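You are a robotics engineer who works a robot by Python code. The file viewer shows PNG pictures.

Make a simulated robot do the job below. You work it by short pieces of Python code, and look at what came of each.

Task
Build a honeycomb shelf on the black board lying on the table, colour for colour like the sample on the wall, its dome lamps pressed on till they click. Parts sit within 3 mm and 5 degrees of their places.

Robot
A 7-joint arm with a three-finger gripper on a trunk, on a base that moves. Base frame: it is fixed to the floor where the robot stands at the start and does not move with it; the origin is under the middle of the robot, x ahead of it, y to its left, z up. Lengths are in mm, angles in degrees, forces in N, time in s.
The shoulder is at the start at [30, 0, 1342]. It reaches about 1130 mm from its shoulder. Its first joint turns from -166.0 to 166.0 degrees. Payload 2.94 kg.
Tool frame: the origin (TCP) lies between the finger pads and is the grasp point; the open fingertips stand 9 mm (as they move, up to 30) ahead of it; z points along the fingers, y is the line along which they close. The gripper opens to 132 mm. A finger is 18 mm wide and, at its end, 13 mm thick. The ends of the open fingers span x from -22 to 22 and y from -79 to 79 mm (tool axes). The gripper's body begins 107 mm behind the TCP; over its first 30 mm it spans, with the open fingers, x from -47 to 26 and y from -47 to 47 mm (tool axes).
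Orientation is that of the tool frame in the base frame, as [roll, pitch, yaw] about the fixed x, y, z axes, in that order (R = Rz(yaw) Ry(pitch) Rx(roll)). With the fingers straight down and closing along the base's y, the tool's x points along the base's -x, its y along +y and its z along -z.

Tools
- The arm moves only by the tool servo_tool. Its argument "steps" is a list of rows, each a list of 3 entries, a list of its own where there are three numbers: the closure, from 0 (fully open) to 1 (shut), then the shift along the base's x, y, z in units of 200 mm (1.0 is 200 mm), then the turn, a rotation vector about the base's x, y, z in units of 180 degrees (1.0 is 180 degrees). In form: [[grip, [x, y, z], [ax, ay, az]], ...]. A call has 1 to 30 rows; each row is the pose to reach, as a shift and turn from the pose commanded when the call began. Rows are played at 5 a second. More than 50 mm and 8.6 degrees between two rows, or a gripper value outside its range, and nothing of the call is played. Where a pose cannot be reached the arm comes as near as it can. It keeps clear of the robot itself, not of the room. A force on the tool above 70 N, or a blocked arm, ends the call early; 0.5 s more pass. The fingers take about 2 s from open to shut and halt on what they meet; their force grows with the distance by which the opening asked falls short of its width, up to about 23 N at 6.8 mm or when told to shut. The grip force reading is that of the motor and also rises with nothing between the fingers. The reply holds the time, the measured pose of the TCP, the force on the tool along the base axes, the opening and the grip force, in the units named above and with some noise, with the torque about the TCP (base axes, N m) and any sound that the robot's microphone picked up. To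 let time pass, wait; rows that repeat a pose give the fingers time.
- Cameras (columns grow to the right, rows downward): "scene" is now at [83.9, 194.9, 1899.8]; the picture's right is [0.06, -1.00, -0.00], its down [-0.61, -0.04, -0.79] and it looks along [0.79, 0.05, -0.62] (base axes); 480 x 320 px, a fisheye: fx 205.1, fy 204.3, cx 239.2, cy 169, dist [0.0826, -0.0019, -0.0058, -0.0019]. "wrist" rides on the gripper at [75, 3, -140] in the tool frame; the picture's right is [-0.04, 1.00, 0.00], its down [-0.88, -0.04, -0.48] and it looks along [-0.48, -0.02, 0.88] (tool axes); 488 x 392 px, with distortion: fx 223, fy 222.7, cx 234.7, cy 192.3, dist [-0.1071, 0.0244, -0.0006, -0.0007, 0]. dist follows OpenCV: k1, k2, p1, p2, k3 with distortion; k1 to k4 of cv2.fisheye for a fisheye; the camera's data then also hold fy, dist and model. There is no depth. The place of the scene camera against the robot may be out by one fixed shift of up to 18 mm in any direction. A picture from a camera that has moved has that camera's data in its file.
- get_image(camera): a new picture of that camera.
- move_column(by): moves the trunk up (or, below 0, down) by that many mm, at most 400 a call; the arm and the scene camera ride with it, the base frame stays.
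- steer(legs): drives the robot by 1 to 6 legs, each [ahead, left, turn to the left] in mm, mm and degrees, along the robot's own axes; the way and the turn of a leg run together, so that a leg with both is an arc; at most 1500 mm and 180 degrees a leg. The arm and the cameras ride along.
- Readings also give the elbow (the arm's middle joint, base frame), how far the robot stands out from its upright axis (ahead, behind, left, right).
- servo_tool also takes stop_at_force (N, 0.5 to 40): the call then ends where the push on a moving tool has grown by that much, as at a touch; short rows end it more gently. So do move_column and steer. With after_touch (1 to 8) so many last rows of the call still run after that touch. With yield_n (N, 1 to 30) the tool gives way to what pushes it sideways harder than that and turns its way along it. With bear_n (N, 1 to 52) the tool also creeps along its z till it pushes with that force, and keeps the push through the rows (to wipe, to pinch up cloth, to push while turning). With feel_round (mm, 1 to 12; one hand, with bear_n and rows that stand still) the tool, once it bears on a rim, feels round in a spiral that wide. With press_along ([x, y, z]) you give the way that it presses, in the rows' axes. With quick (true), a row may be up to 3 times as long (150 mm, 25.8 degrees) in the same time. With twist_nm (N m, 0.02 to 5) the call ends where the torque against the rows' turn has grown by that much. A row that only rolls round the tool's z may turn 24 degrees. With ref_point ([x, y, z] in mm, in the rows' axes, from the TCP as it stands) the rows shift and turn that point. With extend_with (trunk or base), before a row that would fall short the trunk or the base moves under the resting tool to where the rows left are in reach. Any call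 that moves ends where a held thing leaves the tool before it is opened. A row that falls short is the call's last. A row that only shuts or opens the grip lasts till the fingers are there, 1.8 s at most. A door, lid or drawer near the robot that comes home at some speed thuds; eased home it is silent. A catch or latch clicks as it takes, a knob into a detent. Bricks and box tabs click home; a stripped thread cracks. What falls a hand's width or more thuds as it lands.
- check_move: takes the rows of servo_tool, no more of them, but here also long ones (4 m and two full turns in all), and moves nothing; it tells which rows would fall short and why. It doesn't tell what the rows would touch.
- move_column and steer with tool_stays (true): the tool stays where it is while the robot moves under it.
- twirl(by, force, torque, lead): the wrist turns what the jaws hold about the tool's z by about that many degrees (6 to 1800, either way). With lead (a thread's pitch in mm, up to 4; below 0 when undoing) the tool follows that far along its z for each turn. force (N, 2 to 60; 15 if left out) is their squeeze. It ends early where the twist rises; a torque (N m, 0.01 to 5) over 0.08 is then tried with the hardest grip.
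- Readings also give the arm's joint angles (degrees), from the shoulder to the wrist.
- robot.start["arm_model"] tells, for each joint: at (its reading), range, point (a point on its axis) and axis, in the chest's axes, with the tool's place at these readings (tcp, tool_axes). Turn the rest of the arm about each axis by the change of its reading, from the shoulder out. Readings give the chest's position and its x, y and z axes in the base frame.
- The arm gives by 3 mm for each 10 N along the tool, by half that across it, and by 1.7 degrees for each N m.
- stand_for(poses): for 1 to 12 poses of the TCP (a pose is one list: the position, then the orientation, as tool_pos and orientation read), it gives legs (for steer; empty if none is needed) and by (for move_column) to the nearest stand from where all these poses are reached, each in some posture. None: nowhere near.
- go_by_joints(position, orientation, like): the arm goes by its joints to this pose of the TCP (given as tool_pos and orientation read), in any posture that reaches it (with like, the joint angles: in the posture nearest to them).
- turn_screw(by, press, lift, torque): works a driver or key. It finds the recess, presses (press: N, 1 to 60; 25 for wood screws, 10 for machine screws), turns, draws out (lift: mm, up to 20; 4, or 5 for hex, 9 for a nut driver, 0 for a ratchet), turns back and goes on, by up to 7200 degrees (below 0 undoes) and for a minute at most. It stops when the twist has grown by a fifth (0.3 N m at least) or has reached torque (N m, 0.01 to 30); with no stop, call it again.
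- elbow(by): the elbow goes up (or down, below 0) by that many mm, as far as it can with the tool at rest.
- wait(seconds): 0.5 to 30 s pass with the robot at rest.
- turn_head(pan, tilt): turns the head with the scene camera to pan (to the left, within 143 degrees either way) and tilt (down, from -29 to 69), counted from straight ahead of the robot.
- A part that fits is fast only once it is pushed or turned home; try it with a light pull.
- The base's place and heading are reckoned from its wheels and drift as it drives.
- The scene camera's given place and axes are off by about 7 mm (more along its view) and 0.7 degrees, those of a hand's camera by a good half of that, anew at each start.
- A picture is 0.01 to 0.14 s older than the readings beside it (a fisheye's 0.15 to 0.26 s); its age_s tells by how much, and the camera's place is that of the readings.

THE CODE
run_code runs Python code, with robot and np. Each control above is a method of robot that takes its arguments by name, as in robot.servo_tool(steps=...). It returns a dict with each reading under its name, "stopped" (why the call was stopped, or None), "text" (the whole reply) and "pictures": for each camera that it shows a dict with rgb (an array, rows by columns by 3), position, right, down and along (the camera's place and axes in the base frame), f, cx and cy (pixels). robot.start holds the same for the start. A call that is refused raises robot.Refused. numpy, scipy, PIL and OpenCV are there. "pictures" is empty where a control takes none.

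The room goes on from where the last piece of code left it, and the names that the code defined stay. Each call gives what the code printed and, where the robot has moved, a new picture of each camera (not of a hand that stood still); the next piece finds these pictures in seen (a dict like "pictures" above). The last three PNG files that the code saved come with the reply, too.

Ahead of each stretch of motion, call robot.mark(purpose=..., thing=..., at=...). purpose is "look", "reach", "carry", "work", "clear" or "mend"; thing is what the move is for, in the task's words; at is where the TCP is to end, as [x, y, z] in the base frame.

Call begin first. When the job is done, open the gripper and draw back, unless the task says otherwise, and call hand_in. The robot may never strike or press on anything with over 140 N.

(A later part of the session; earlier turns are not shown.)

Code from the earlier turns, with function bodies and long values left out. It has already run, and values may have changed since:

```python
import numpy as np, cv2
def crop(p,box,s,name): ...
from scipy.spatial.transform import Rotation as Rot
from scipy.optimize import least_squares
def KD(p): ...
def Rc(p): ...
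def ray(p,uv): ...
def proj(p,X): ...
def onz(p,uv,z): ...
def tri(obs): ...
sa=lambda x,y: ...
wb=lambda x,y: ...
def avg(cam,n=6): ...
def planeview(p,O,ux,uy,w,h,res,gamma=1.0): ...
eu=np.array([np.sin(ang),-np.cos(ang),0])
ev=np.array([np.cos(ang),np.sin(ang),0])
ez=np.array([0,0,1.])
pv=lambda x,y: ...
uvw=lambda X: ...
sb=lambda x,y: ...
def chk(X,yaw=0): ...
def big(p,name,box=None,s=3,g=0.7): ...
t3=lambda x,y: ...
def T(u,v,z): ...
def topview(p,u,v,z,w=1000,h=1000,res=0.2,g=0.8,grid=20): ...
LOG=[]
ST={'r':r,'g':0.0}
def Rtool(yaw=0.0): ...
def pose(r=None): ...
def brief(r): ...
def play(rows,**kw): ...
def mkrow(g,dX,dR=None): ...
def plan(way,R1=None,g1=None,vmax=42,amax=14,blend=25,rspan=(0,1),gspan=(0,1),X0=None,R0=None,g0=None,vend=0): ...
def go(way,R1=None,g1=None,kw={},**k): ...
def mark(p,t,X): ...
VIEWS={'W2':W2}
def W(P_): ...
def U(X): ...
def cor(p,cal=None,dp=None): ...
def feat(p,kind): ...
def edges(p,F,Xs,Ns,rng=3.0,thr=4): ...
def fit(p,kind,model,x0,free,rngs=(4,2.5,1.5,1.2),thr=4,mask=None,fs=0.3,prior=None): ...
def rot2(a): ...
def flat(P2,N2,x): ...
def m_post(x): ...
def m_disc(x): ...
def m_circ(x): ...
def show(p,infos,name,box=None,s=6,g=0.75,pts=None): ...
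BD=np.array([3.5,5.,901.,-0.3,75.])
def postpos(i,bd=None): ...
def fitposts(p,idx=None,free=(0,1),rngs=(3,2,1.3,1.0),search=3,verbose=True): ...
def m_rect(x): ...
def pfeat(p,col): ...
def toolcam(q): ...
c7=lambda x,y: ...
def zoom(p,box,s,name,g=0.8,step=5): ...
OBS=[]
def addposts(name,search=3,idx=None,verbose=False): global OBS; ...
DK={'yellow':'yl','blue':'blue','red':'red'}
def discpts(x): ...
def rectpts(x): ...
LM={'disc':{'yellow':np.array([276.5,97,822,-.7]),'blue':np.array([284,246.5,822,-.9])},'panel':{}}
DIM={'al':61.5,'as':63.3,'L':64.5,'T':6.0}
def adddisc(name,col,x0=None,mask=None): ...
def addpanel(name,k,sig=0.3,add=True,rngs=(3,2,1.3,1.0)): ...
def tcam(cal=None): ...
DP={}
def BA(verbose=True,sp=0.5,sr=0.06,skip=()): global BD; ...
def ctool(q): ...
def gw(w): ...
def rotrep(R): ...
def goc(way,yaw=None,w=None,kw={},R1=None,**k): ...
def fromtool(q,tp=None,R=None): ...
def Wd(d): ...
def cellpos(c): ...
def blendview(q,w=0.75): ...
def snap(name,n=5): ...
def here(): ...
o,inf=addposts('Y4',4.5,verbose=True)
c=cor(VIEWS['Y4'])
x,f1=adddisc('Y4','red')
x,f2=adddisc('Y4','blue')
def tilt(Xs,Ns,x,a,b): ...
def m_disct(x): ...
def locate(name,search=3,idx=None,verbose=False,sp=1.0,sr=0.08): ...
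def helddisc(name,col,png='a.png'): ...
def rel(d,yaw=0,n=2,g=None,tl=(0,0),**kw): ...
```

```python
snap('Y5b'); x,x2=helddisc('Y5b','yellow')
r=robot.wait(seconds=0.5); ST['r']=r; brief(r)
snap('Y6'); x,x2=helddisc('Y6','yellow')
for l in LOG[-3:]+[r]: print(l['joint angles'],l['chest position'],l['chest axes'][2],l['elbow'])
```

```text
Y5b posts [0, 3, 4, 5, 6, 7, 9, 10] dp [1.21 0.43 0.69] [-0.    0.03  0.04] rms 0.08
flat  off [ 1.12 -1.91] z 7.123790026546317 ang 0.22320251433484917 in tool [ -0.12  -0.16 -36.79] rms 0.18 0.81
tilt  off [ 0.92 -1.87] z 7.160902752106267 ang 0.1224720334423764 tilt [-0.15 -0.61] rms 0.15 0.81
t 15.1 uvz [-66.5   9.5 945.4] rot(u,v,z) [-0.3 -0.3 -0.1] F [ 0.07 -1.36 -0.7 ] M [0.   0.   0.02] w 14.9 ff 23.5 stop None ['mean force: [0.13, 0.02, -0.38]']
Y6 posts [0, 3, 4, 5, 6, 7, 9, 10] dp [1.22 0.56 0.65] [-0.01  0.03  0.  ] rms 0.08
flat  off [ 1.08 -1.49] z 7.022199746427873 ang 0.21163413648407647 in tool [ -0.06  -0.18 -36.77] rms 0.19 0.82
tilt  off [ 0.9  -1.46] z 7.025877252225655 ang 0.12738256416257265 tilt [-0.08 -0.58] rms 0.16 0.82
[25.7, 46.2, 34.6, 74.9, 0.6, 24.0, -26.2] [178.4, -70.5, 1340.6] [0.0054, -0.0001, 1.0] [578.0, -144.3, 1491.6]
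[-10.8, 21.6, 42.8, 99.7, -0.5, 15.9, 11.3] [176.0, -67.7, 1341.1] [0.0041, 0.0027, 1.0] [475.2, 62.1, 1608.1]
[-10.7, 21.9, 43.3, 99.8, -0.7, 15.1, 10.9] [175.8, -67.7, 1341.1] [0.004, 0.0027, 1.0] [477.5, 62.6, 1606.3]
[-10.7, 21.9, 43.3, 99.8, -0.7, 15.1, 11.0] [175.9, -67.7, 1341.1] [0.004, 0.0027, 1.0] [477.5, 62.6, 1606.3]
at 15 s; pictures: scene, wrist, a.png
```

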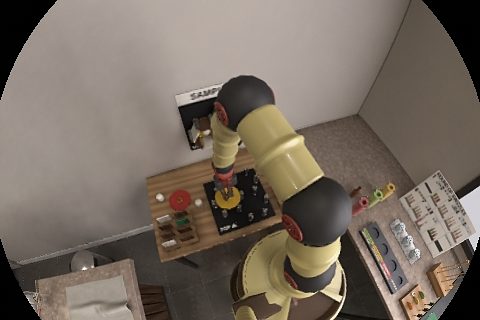

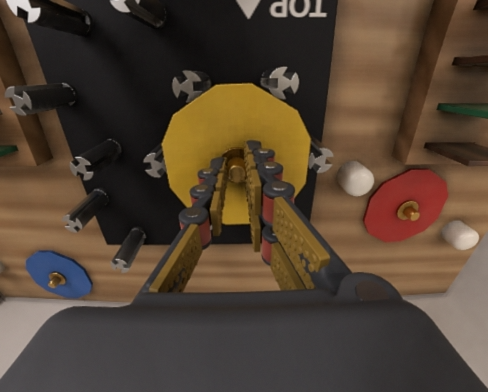

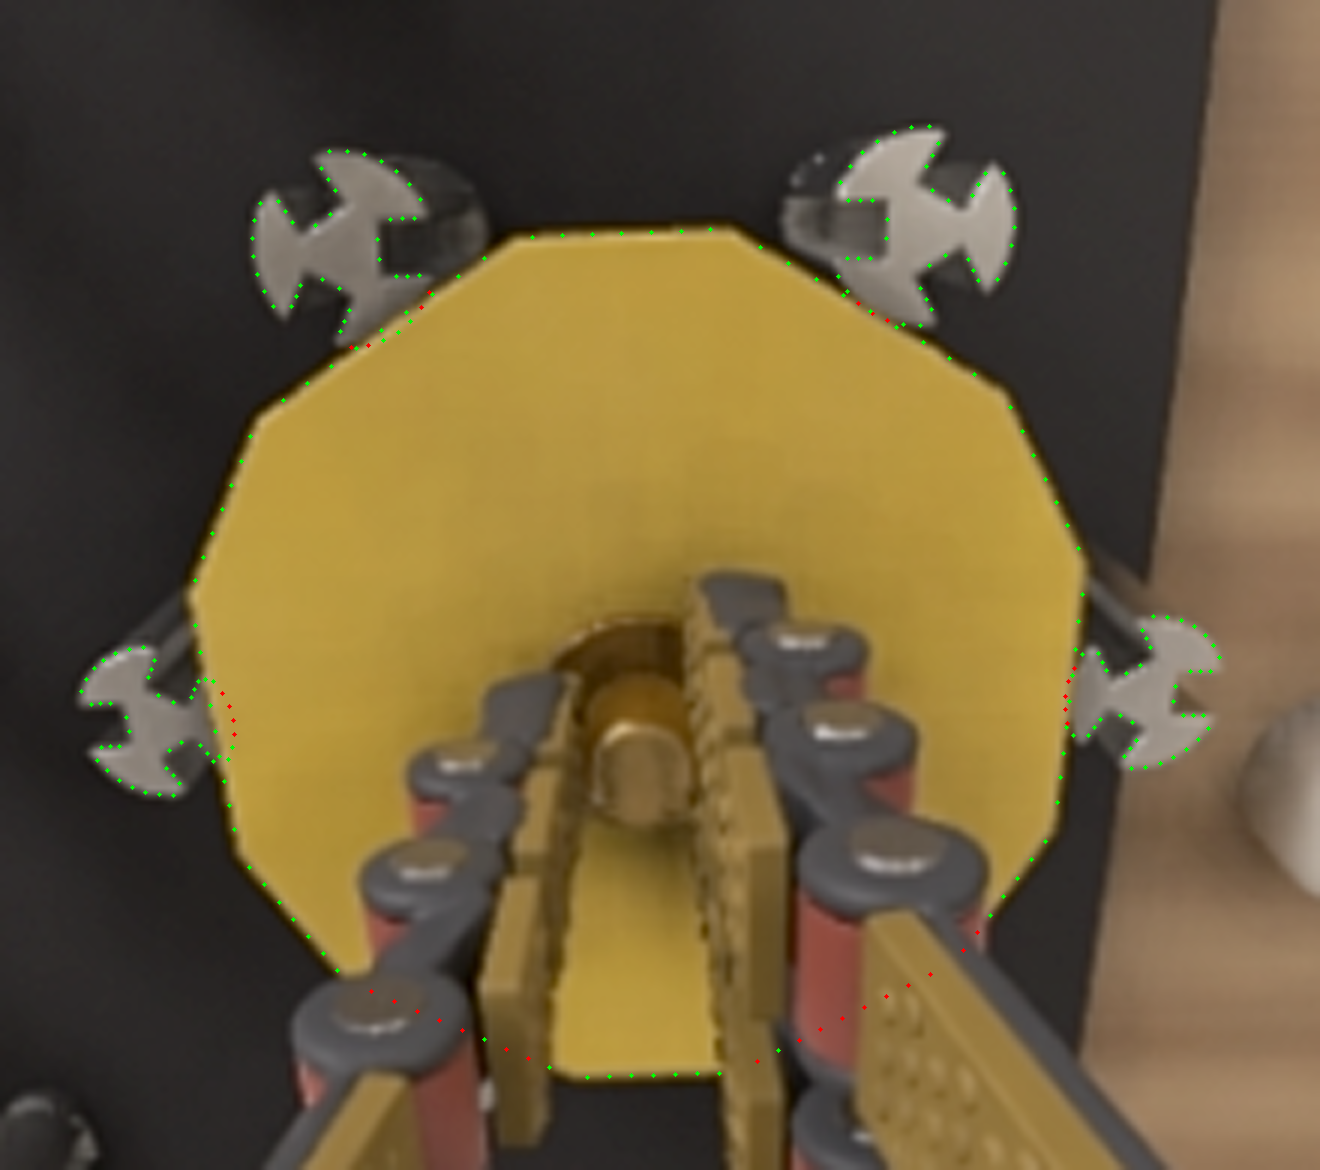

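```python
rel([-1.0,1.5,-0.5],0,n=2)
snap('Y7'); x,x2=helddisc('Y7','yellow'); l=ST['r']; print(l['joint angles'],l['chest position'],l['chest axes'][2],l['elbow'])
```

```text
t 15.9 uvz [-67.76  10.65 947.3 ] rot(u,v,z) [-0.3 -0.3 -0.1] F [ 0.36 -0.2  -0.9 ] M [-0.02  0.03  0.02] w 14.9 ff 22.5 stop None ["joints allow a turn about the tool's z of: [160.0, -180.0]"]
Y7 posts [0, 3, 4, 5, 6, 7, 9, 10] dp [ 0.89 -0.26 -0.55] [-0.01  0.06 -0.03] rms 0.04
flat  off [-0.64 -1.08] z 7.246755583202912 ang 0.21286811229007802 in tool [ -0.05  -0.24 -36.83] rms 0.19 0.82
tilt  off [-0.81 -1.07] z 7.233710858622771 ang 0.15925637777924723 tilt [-0.01 -0.56] rms 0.16 0.82
[-10.9, 22.0, 43.2, 99.7, -0.8, 15.2, 11.2] [176.0, -67.6, 1341.1] [0.0041, 0.0028, 1.0] [476.7, 62.4, 1605.9]
at 16 s; pictures: scene, wrist, a.png
```

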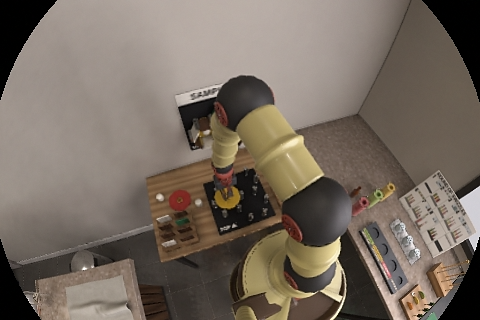

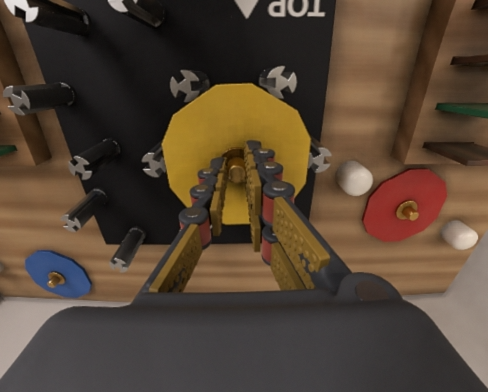

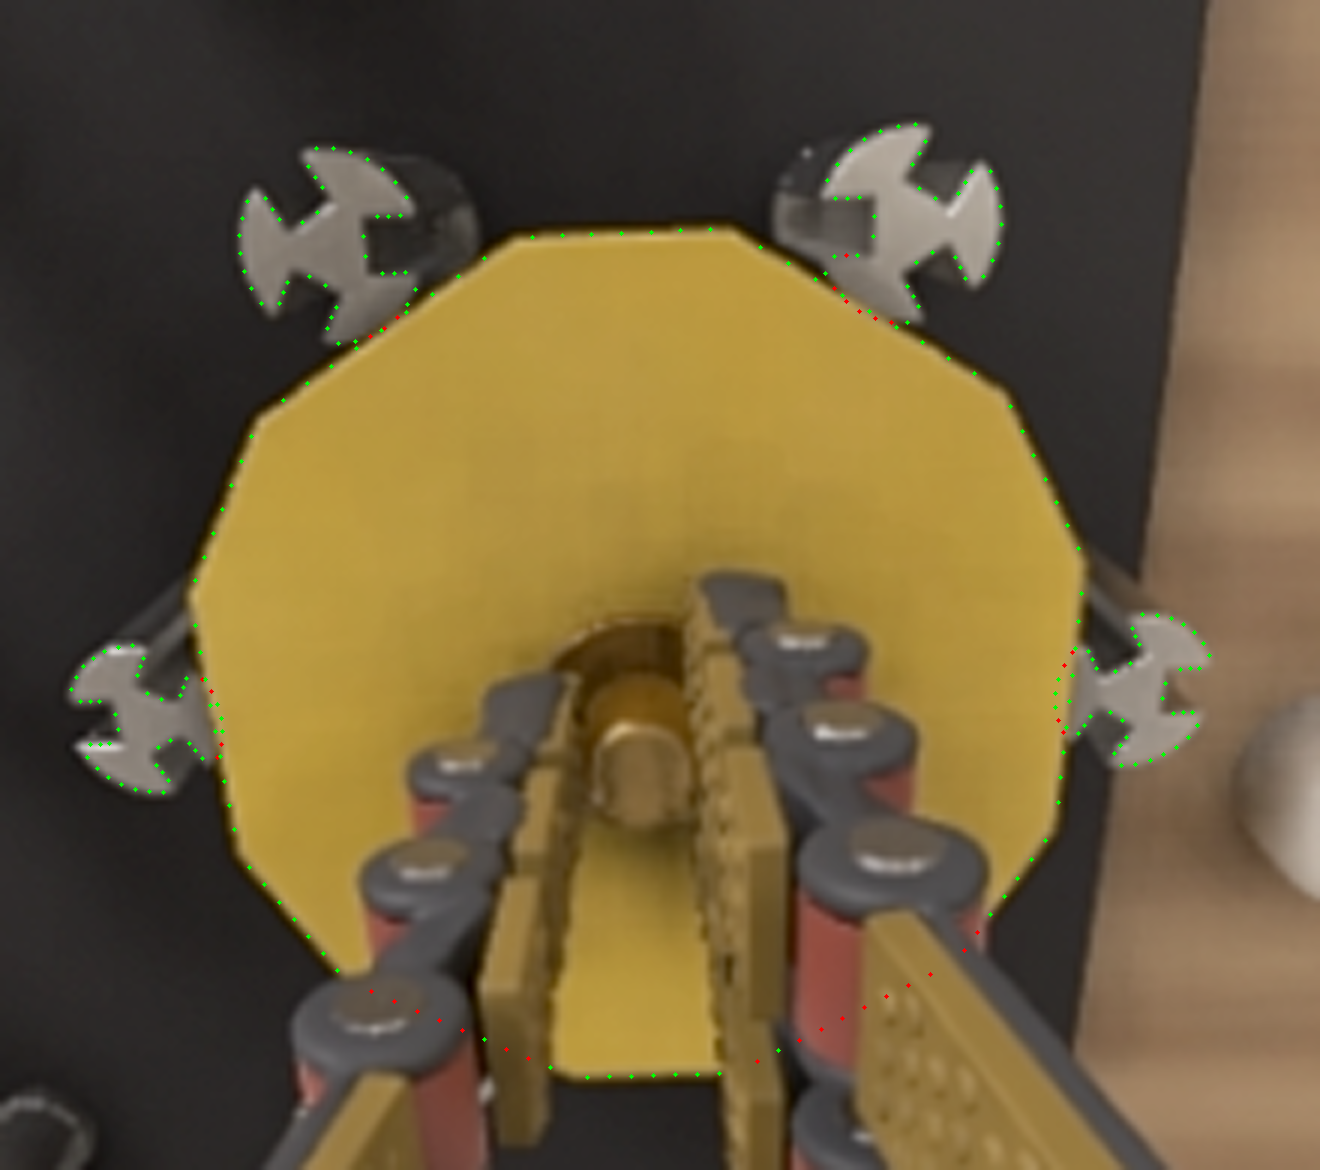

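```python
rel([0.55,0.9,-7],0,n=4,stop_at_force=2.0)
snap('Y8'); x,x2=helddisc('Y8','yellow'); l=ST['r']; print(l['joint angles'],l['chest position'],l['chest axes'][2],l['elbow'])
```

```text
t 17.3 uvz [-68.15  11.16 942.8 ] rot(u,v,z) [-0.2 -0.4 -0.1] F [ 1.82  0.26 -1.  ] M [ 0.   -0.07  0.02] w 14.9 ff 22.8 stop stopped in row 4: the force on the tool changed by as much as was asked; the commanded pose now lies on the row's line, as far along as the tool got ["joints allow a turn about the tool's z of: [160.0, -180.0]", "stopped in row 4: the force on the tool changed by as much as was asked; the commanded pose now lies on the row's line, as far along as the tool got"]
Y8 posts [0, 3, 4, 5, 6, 7, 9, 10] dp [ 1.01 -0.46 -0.77] [0.   0.08 0.08] rms 0.09
flat  off [-1.1  -0.81] z 2.5829034631859713 ang 0.15127223482730784 in tool [ -0.15  -0.29 -36.85] rms 0.21 0.81
tilt  off [-1.33 -0.8 ] z 2.615574783113402 ang 0.053150446402132345 tilt [-0.09 -0.75] rms 0.19 0.82
[-11.0, 22.5, 43.4, 99.3, -1.1, 14.8, 11.7] [176.0, -68.0, 1341.1] [0.0041, 0.0025, 1.0] [480.2, 66.1, 1601.4]
at 17 s; pictures: scene, wrist, a.png
```

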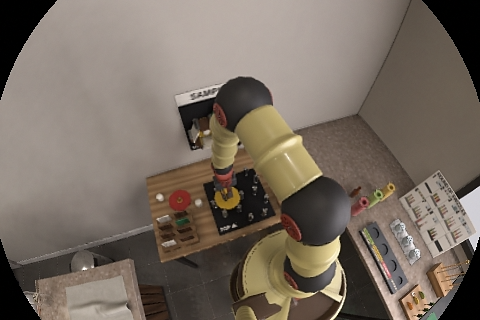

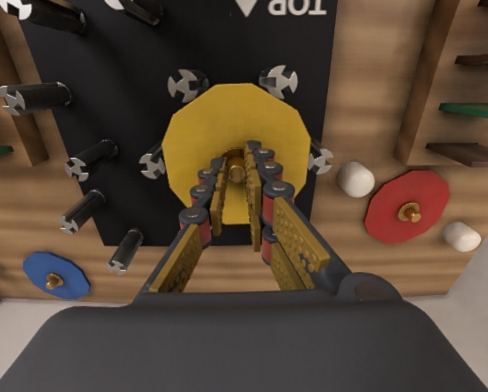

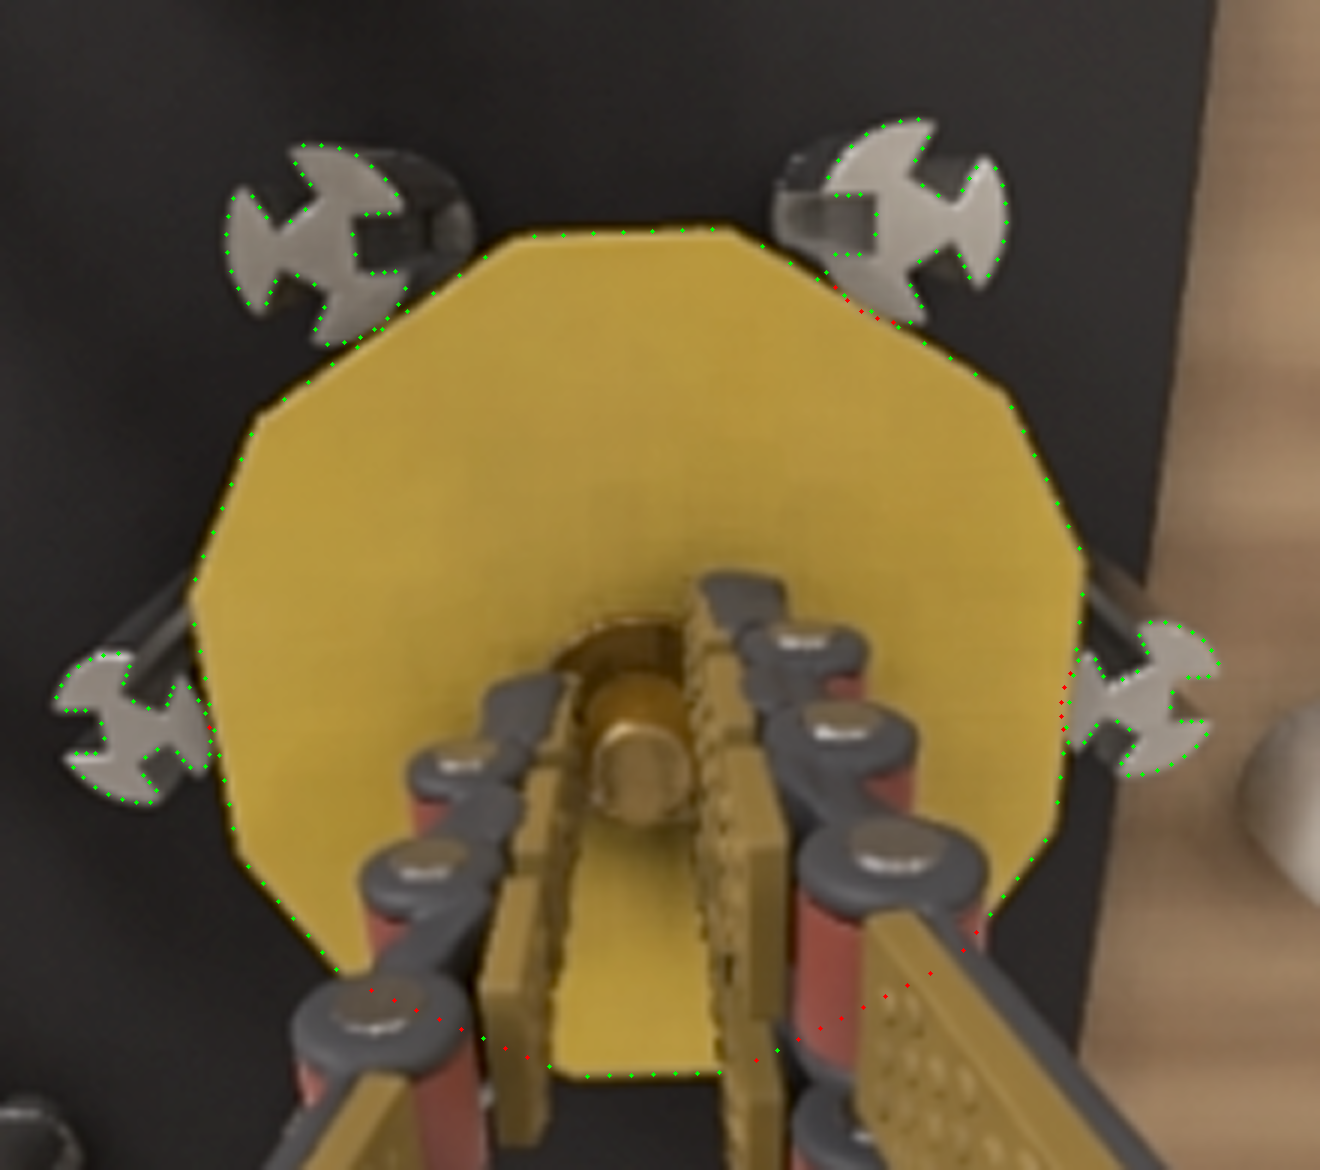

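```python
play([mkrow(1,Wd([1.0,0.6,-1])),mkrow(1,Wd([1.0,0.7,-4])),mkrow(1,Wd([1.0,0.7,-9]))]+[mkrow(1,Wd([1.0,0.7,-9-5*k])) for k in range(1,6)],stop_at_force=5.0)
snap('Y9'); x,x2=helddisc('Y9','yellow'); l=ST['r']; print(l['joint angles'],l['chest position'],l['chest axes'][2],l['elbow'])
```

```text
t 19.5 uvz [-67.7  12.9 908.2] rot(u,v,z) [-0.3 -0.4 -0.1] F [ 0.82 -0.41 -1.2 ] M [-0.02 -0.    0.01] w 14.9 ff 23.2 stop None ["joints allow a turn about the tool's z of: [160.0, -180.0]"]
Y9 posts [0, 3, 4, 5, 6, 7, 9] dp [ 1.82 -0.14 -0.19] [ 0.06  0.03 -0.  ] rms 0.08
flat  off [0.21 1.16] z -31.256628895097037 ang 0.1301806087276947 in tool [ -0.27  -0.18 -36.72] rms 0.19 0.81
tilt  off [0.03 1.18] z -31.285850958795095 ang 0.02824373541253894 tilt [-0.01 -0.59] rms 0.15 0.81
[-10.7, 26.8, 44.7, 96.4, -0.9, 12.3, 11.2] [176.2, -67.6, 1341.1] [0.0042, 0.0028, 1.0] [497.6, 73.5, 1574.9]
at 19 s; pictures: scene, wrist, a.png
```

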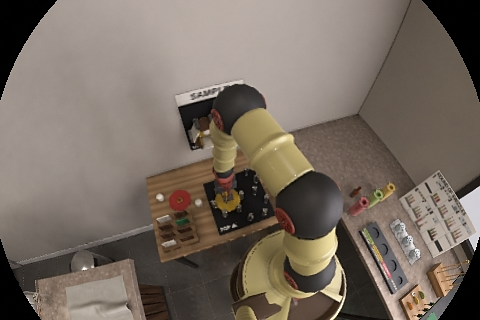

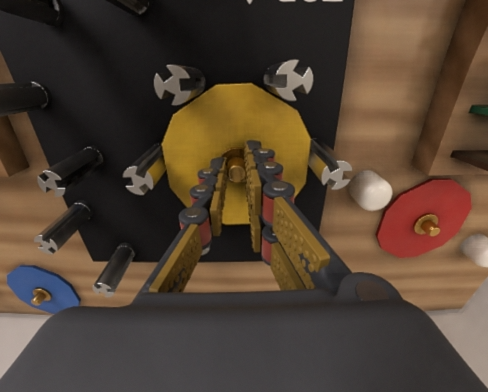

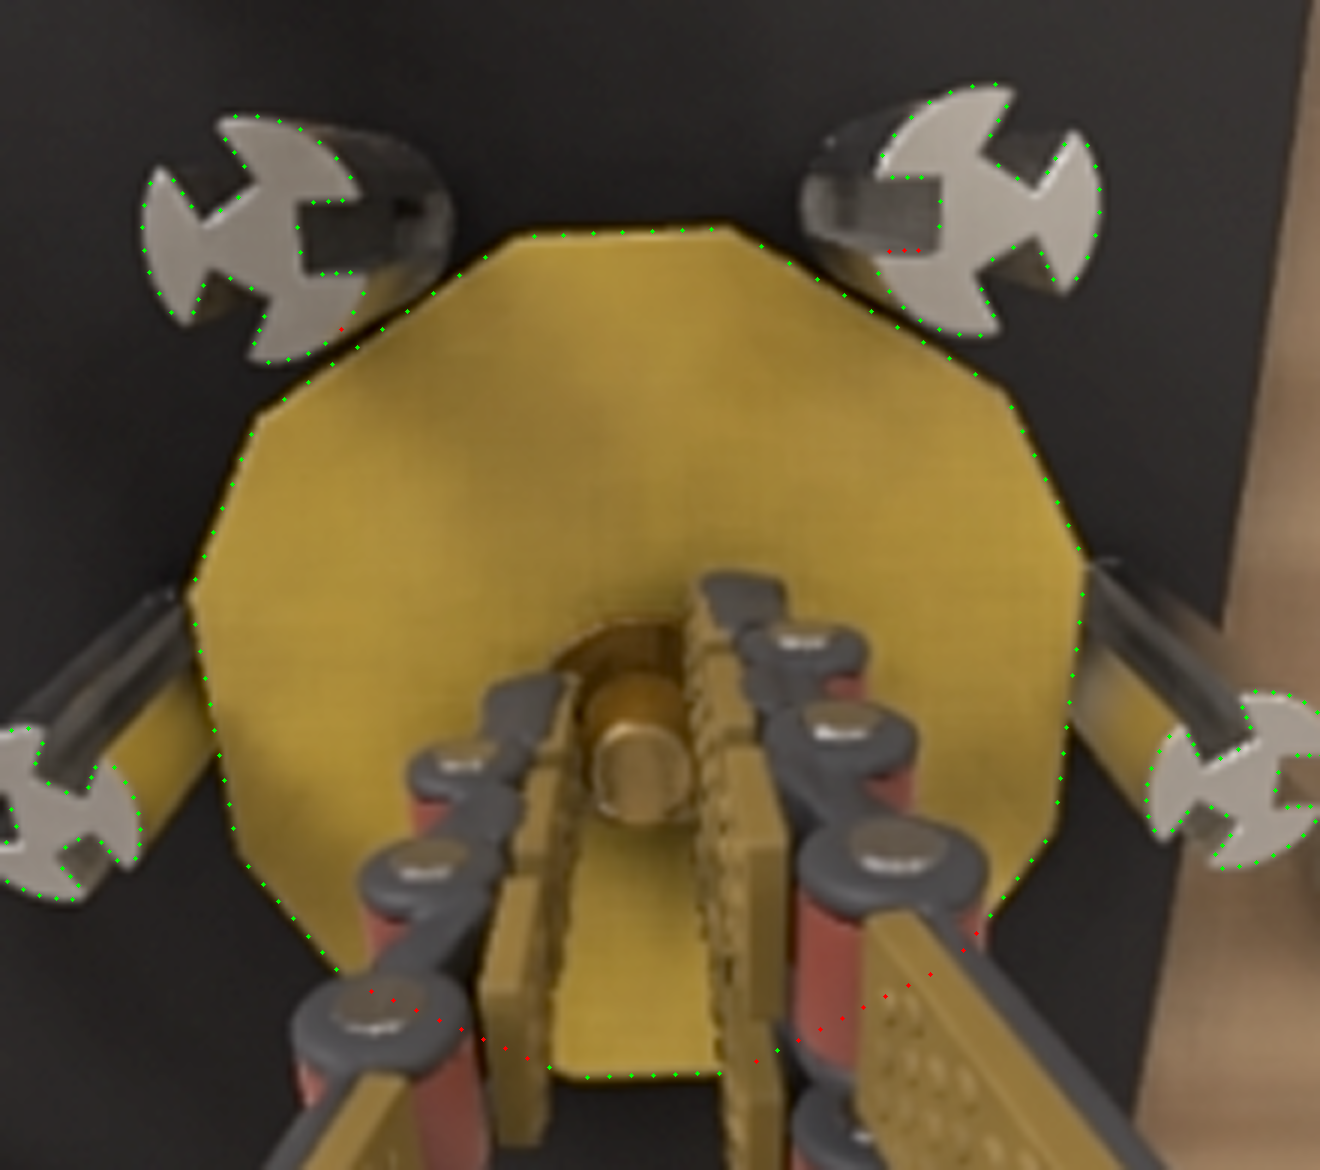

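```python
play([mkrow(1,Wd([0,-0.8,-5*k])) for k in range(1,7)]+[mkrow(1,Wd([0,-0.8,-30-2.5*k])) for k in range(1,7)],stop_at_force=4.0)
snap('Y10'); x,x2=helddisc('Y10','yellow')
```

```text
t 21.5 uvz [-67.58  13.39 878.5 ] rot(u,v,z) [-0.3 -0.4 -0.1] F [-0.05 -0.19 -0.3 ] M [0.01 0.01 0.  ] w 14.9 ff 23.0 stop stopped in row 8: the force on the tool changed by as much as was asked; the commanded pose now lies on the row's line, as far along as the tool got ["joints allow a turn about the tool's z of: [160.0, -180.0]", "stopped in row 8: the force on the tool changed by as much as was asked; the commanded pose now lies on the row's line, as far along as the tool got"]
Y10 posts [0, 3, 4, 5, 6, 9] dp [ 1.32 -0.86 -0.4 ] [0.08 0.06 0.  ] rms 0.14
flat  off [-0.13  0.61] z -60.716472833432704 ang 0.0390433912983833 in tool [ -0.57  -0.19 -36.56] rms 0.14 0.81
tilt  off [-0.14  0.6 ] z -60.77714812175054 ang 0.039805288318168874 tilt [ 0.14 -0.02] rms 0.14 0.81
at 22 s; pictures: scene, wrist, a.png
```

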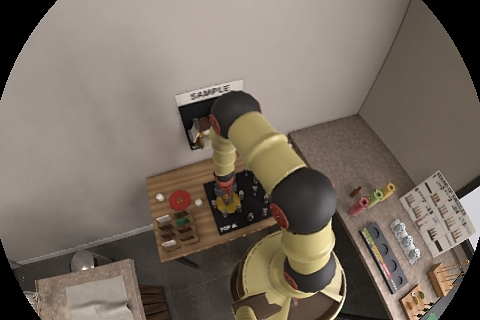

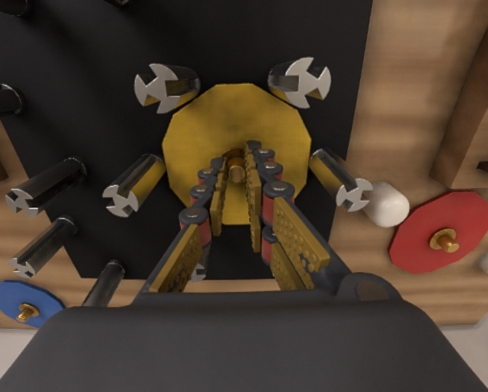

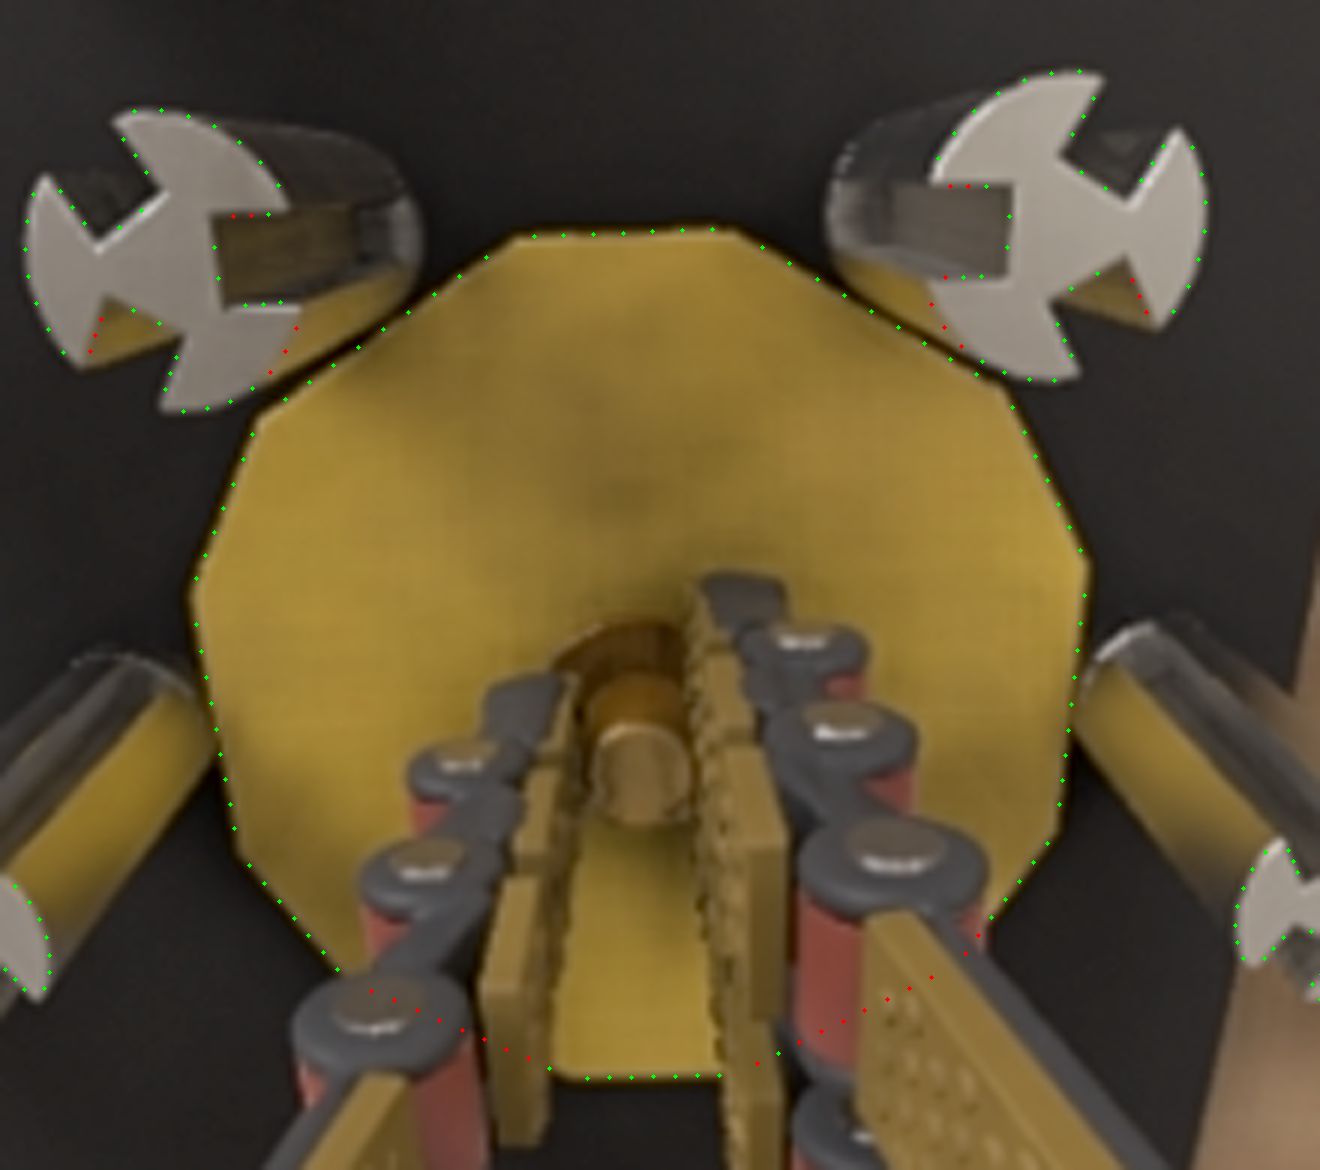

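```python
cv=lambda n:cor(VIEWS[n],None,DP.get(n))
X,e=tri([(cv('Y2'),t3(1122,658)),(cv('Y4'),t3(326,721)),(cv('Y1'),t3(1013,560))]); print(U(X),e)
print(U(onz(cv('Y2'),[t3(1099,632)],820)))
```

```text
[143.92 162.96 835.6 ] [0.2834478533135106, 0.31395352999780124, 0.256788065501187]
[[143.73 163.05 820.  ]]
at 22 s; pictures: none, as the robot has not moved
```

```python
X,R=here(); u0=U(X); d=LM['disc']['red']
mark('clear','yellow back disc',W([u0[0],u0[1],960]))
play([mkrow(gw(32),[0,0,0])])
mark('reach','red back disc',W([d[0],d[1],861]))
goc([[u0[0],u0[1],965],[d[0],d[1],965],[d[0],d[1],935]],-0.4,blend=25)
q=snap('R1'); big(q,'a.png')
```

```text
t 22.5 uvz [-66.1   13.94 877.  ] rot(u,v,z) [-0.3 -0.4 -0.1] F [ 0.1  -0.02  0.  ] M [ 0.01 -0.02 -0.06] w 31.9 ff 0.1 stop None ['mean force: [-0.08, 0.26, -0.31]', "joints allow a turn about the tool's z of: [160.0, -180.0]"]
t 25.4 uvz [-311.56  119.68  936.1 ] rot(u,v,z) [-0.1  0.1 -0.1] F [-0.65  0.27 -0.3 ] M [ 0.02 -0.    0.03] w 31.9 ff 0.0 stop None ["joints allow a turn about the tool's z of: [140.0, -200.0]"]
   cam-tool [-311.59  119.38  936.43] [-0.08  0.07 -0.15]
at 25 s; pictures: scene, wrist, a.png
```

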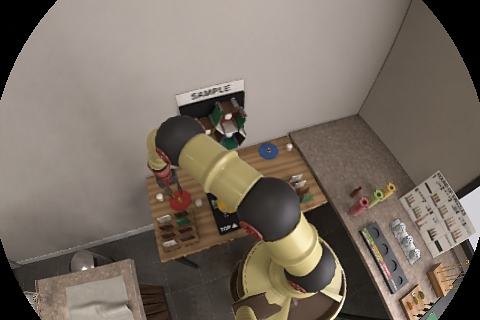

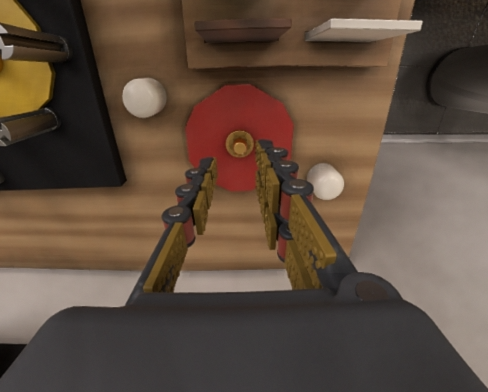

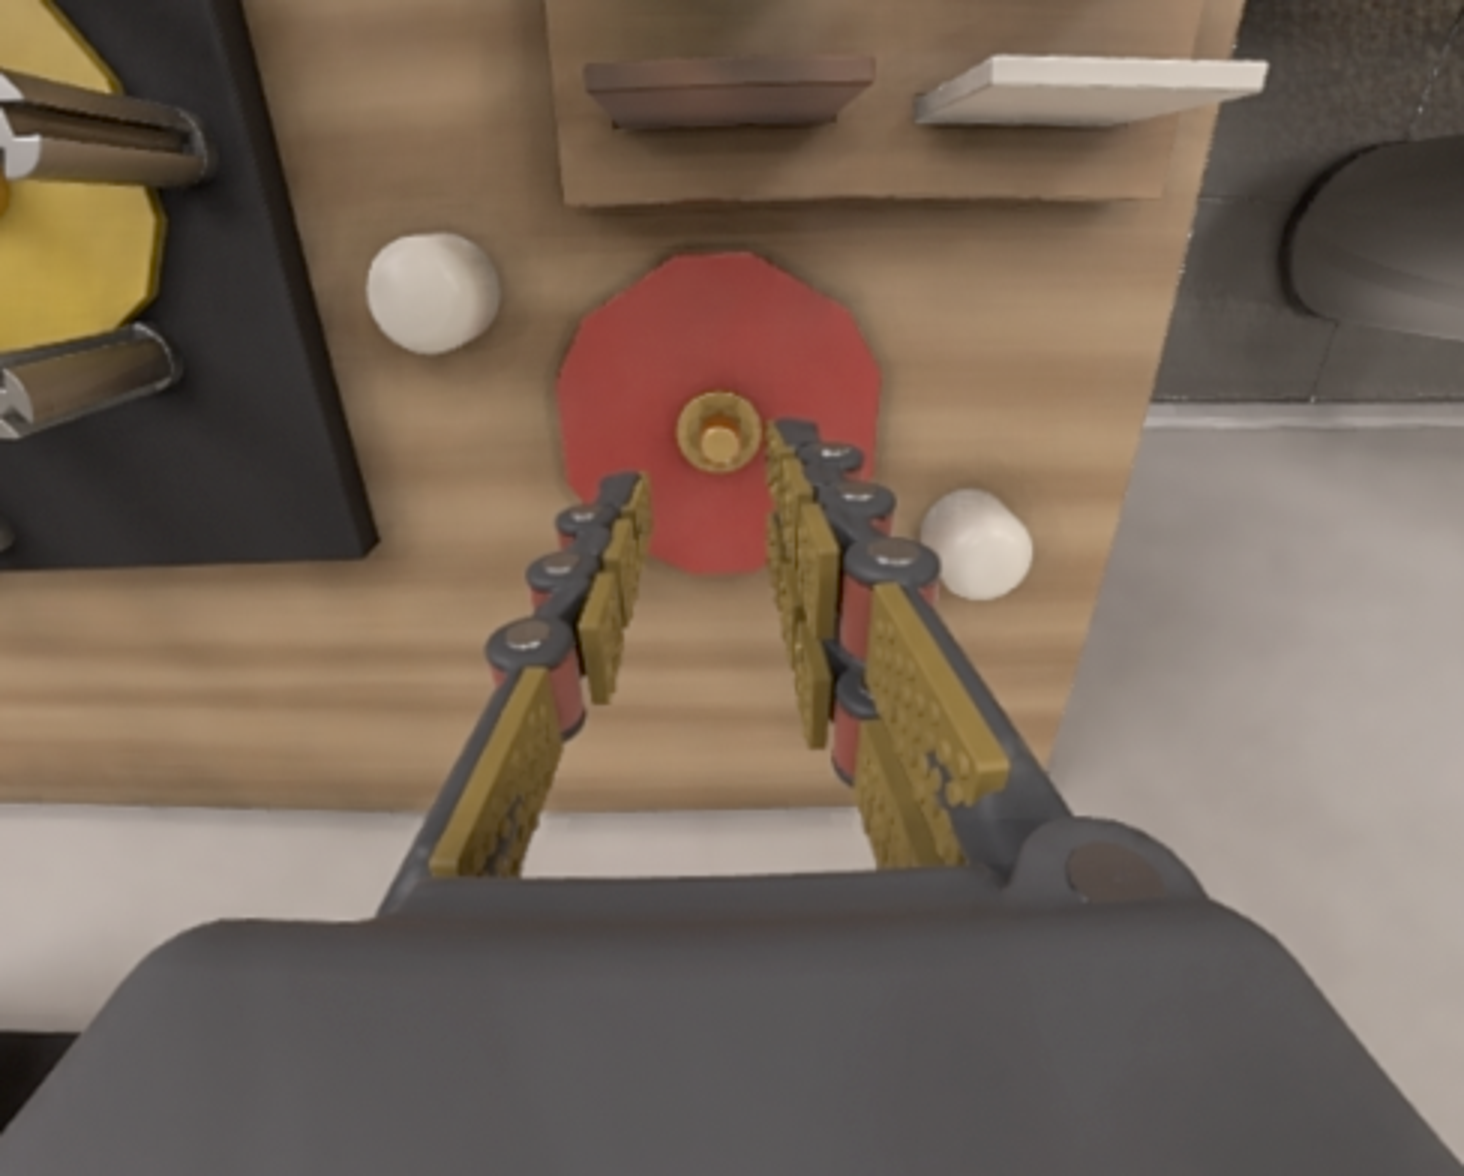

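```python
def here():
    X,R=ctool(robot.get_image(camera='wrist')['pictures']['wrist']); X2,R2=pose()
    return 0.4*X+0.6*X2, Rot.concatenate([R,R2]).mean()
blendview.__defaults__=(0.6,)
for n in VIEWS: blendview(VIEWS[n])
x,f=adddisc('R1','red'); c=cor(VIEWS['R1'])
x2,f2=fit(c,'red',m_disc,np.r_[x[:4],DIM['al'],DIM['al']+1.88],(0,1,2,3)); print(x2,f2['rms'])
x3,f3=fit(c,'g',m_circ,[x[0],x[1],829.2,0,16],(0,1,4)); print(x3,f3['rms'],f3['frac'])
print(U(VIEWS['R1']['X'])); show(c,[f,f3],'a.png')
BA(sp=0.6)
```

```text
R1 red [-315.35  122.83  824.28   -0.78   61.78   63.66] rms 0.12 frac 0.79
[-315.35  123.2   823.01   -0.77   62.09   63.97] 0.11905279527788283
[-315.36  122.76  829.2     0.     16.08] 0.12377897650094245 1.0
[-311.62  119.2   936.63]
cal r [-0.34 -0.4  -0.1 ] [0.03 0.04 0.06] t [ 0.56  3.82 -0.98] [0.22 0.63 1.46]
board [  7.53  11.03 901.95  -0.63  74.98] [0.27 0.53 1.55 0.06 0.09]
zd,al,zp,L,tips [822.98  62.33 906.4   63.78   9.18  29.59   0.43] [1.59 0.13 1.9  0.38 1.26 1.48 0.34]
{'yellow': array([278.69, 103.17, 822.98,  -0.93]), 'blue': array([287.02, 255.63, 822.98,  -0.9 ]), 'red': array([-315.02,  122.48,  822.98,   -0.74])}
R1 6 rms 0.10 [-0.51 -0.49  0.52 -0.02  0.01  0.02]
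W1 16 rms 0.11 [-1.75 -1.33  0.27  0.04  0.   -0.25]
W2 30 rms 0.11 [-0.02  0.29  0.16  0.02  0.   -0.02]
Y1 19 rms 0.18 [ 0.17 -0.26 -0.29  0.02 -0.04  0.01]
Y10 6 rms 0.11 [-0.53  0.   -0.79  0.04  0.03 -0.01]
Y2 6 rms 0.06 [-0.2  -0.33  0.24 -0.01  0.    0.02]
Y4 20 rms 0.24 [ 0.17  0.97 -0.37 -0.05 -0.01 -0.04]
Y5 8 rms 0.06 [ 0.5   0.11  0.61 -0.   -0.01  0.02]
Y5b 8 rms 0.07 [ 0.49  0.11  0.62 -0.   -0.01  0.02]
Y6 8 rms 0.07 [ 0.61  0.12  0.54 -0.01 -0.02 -0.01]
Y7 8 rms 0.04 [-0.3   0.16 -0.44 -0.02  0.02 -0.04]
Y8 8 rms 0.08 [-0.47 -0.02 -0.68 -0.    0.04  0.05]
Y9 7 rms 0.08 [ 0.13 -0.5  -0.34  0.02 -0.02 -0.02]
tip0 6 rms 0.21 
tip1 6 rms 0.35
at 25 s; pictures: a.png
```

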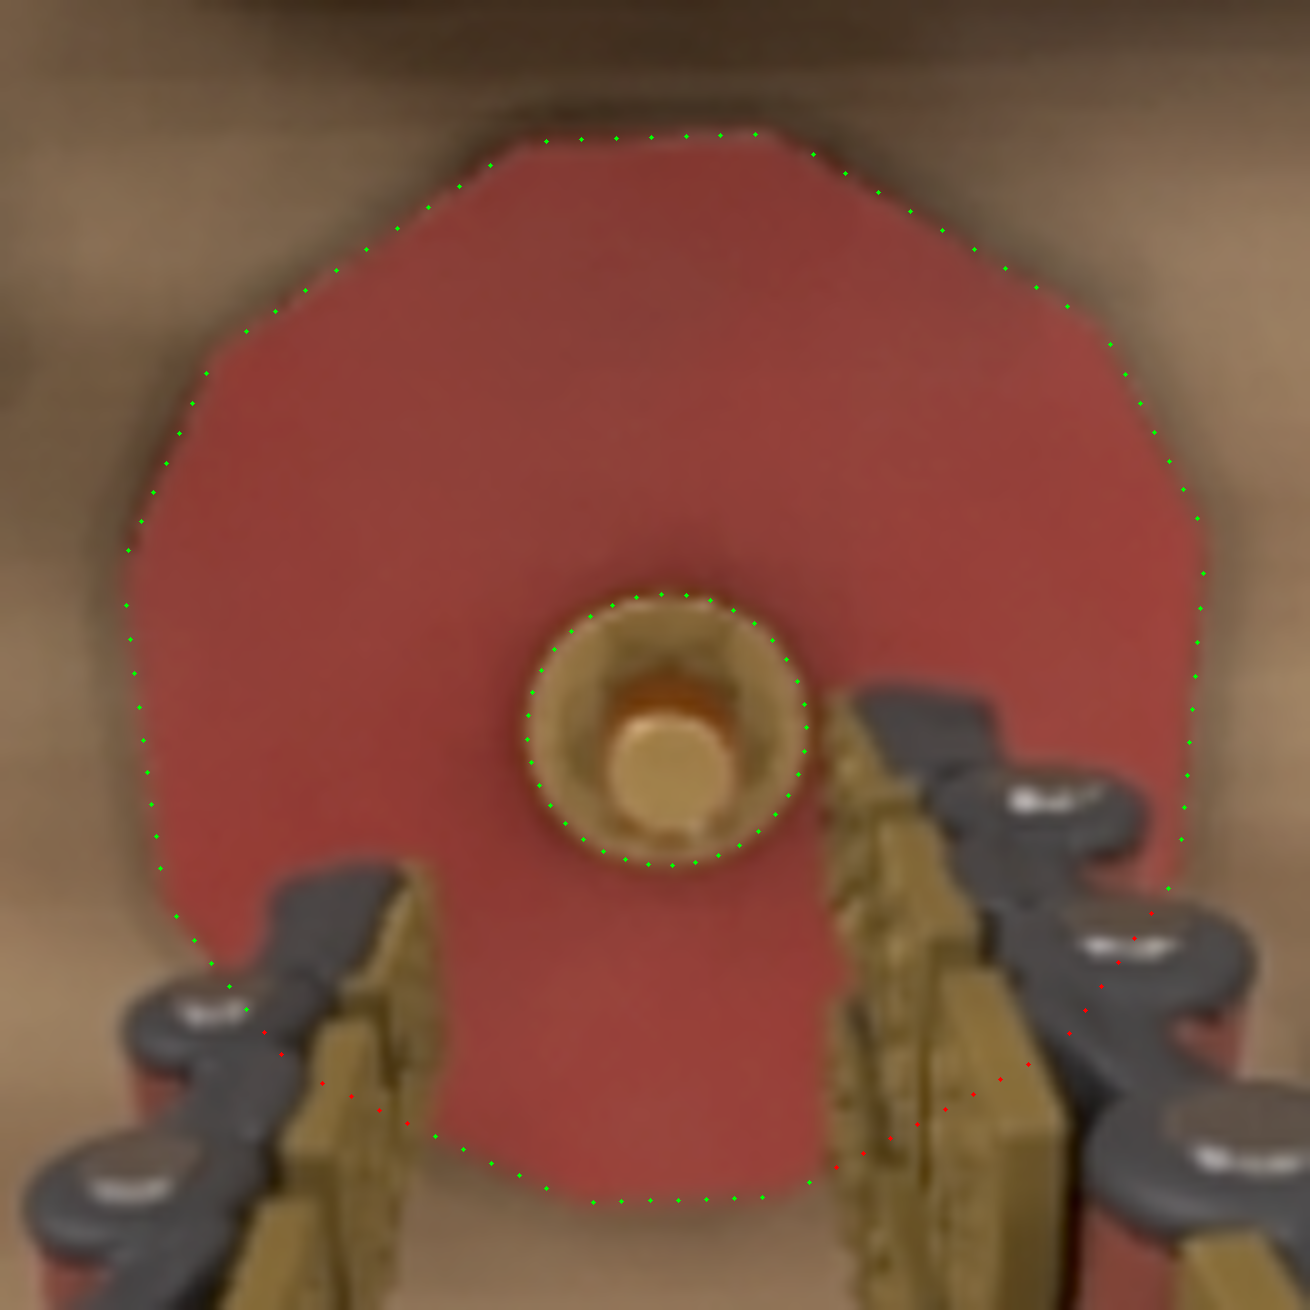

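```python
def vpose(n):
    q=VIEWS[n]; d=DP.get(n,np.zeros(6)); return q['X']+d[:3], Rot.from_rotvec(d[3:],degrees=True)*q['Rb']
def gov(n,way,yaw=None,w=None,R1=None,tail=None,kw={},**k):
    X0,R0=vpose(n) if n else here()
    if R1 is None: R1=R0 if yaw is None else Rtool(yaw)
    rows=plan([W(p) for p in way],R1,None if w is None else gw(w),X0=X0,R0=R0,**k)
    if tail is not None: rows.append([float(tail),rows[-1][1],rows[-1][2]])
    assert len(rows)<=30,len(rows)
    return play(rows,**kw)
d=LM['disc']['red']
gov('R1',[[d[0],d[1],895],[d[0],d[1],861]],d[3],25,tail=1,vmax=22,amax=7,gspan=(.5,1))
q=snap('R2',3); big(q,'a.png',(150,70,330,240),6)
```

```text
t 28.4 uvz [-315.38  123.75  858.3 ] rot(u,v,z) [ 0.4 -0.1 -1.1] F [-0.36  0.2  -0.5 ] M [ 0.    0.   -0.03] w 15.0 ff 23.5 stop None ["joints allow a turn about the tool's z of: [140.0, -200.0]"]
at 28 s; pictures: scene, wrist, a.png
```

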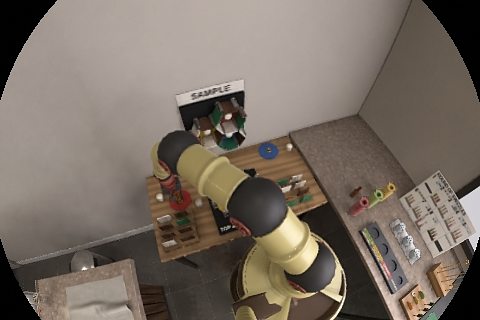

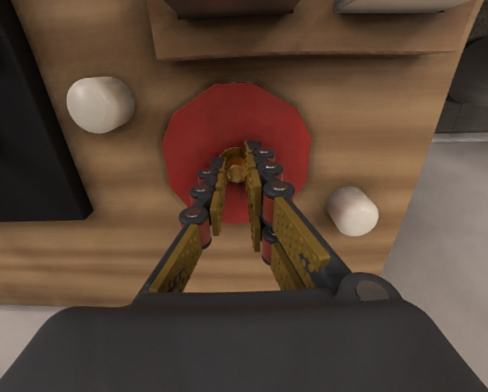

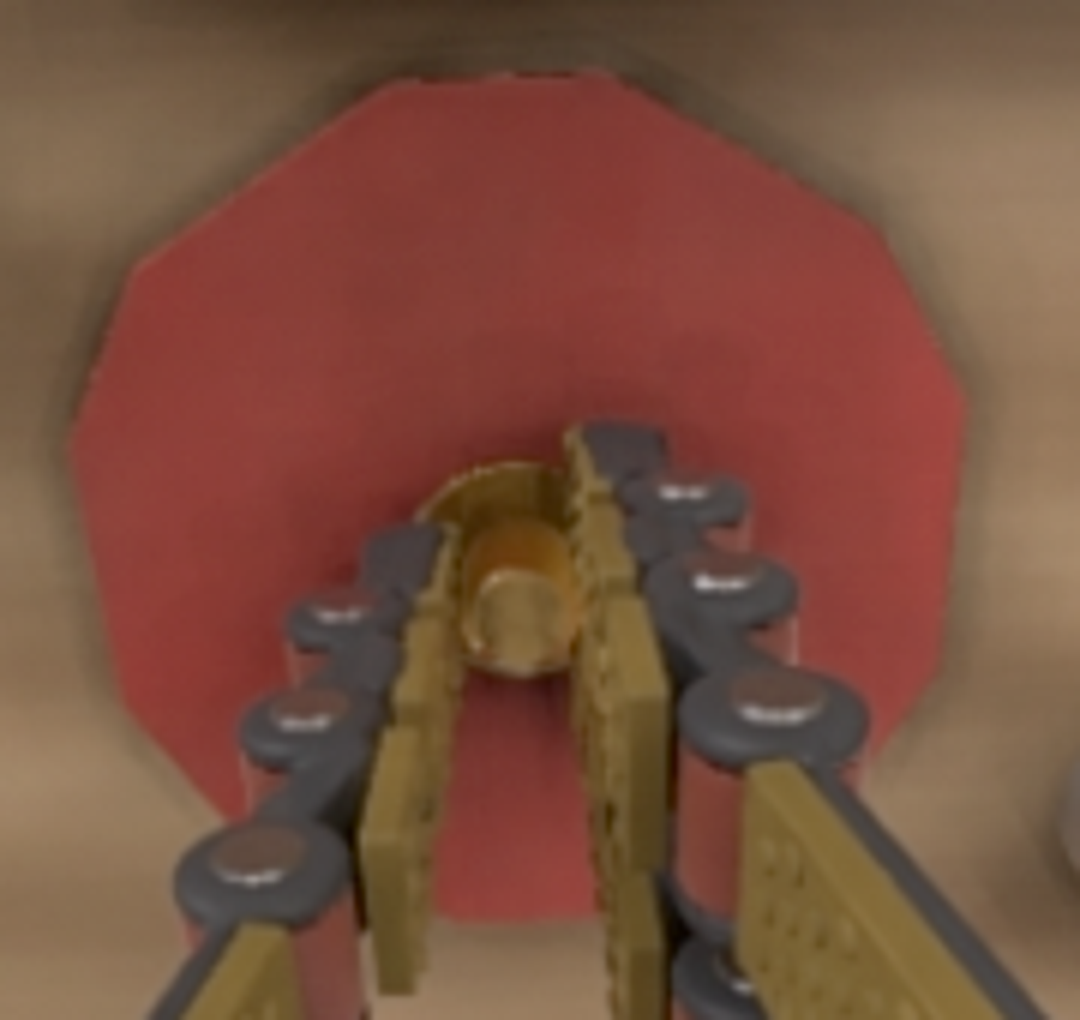

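```python
X,R=here(); u0=U(X); c=cellpos('red')
mark('carry','red back disc',W([*c,877]))
gov(None,[[u0[0],u0[1],980],[c[0],c[1],980],[c[0],c[1],949]],-0.75,blend=25)
snap('R3'); x,x2=helddisc('R3','red'); l=ST['r']; print(l['joint angles'])
```

```text
t 32.6 uvz [ 44.53  75.28 949.9 ] rot(u,v,z) [-0.1  0.2 -0.6] F [-0.94  0.34 -0.9 ] M [-0.01 -0.01  0.  ] w 15.0 ff 23.1 stop None ["joints allow a turn about the tool's z of: [170.0, -170.0]"]
R3 posts [0, 1, 2, 3, 6, 9] dp [-0.14  0.09 -0.19] [ 0.   -0.01  0.1 ] rms 0.11
flat  off [-2.68 -1.56] z 10.677563088212878 ang 0.7794268427075943 in tool [ -0.73  -1.   -36.81] rms 0.29 0.78
tilt  off [-2.29 -1.48] z 10.935459694865358 ang 0.8972964837671564 tilt [-0.27  1.17] rms 0.26 0.80
[3.0, 26.2, 40.9, 91.7, 0.7, 21.0, -3.7]
at 33 s; pictures: scene, wrist, a.png
```

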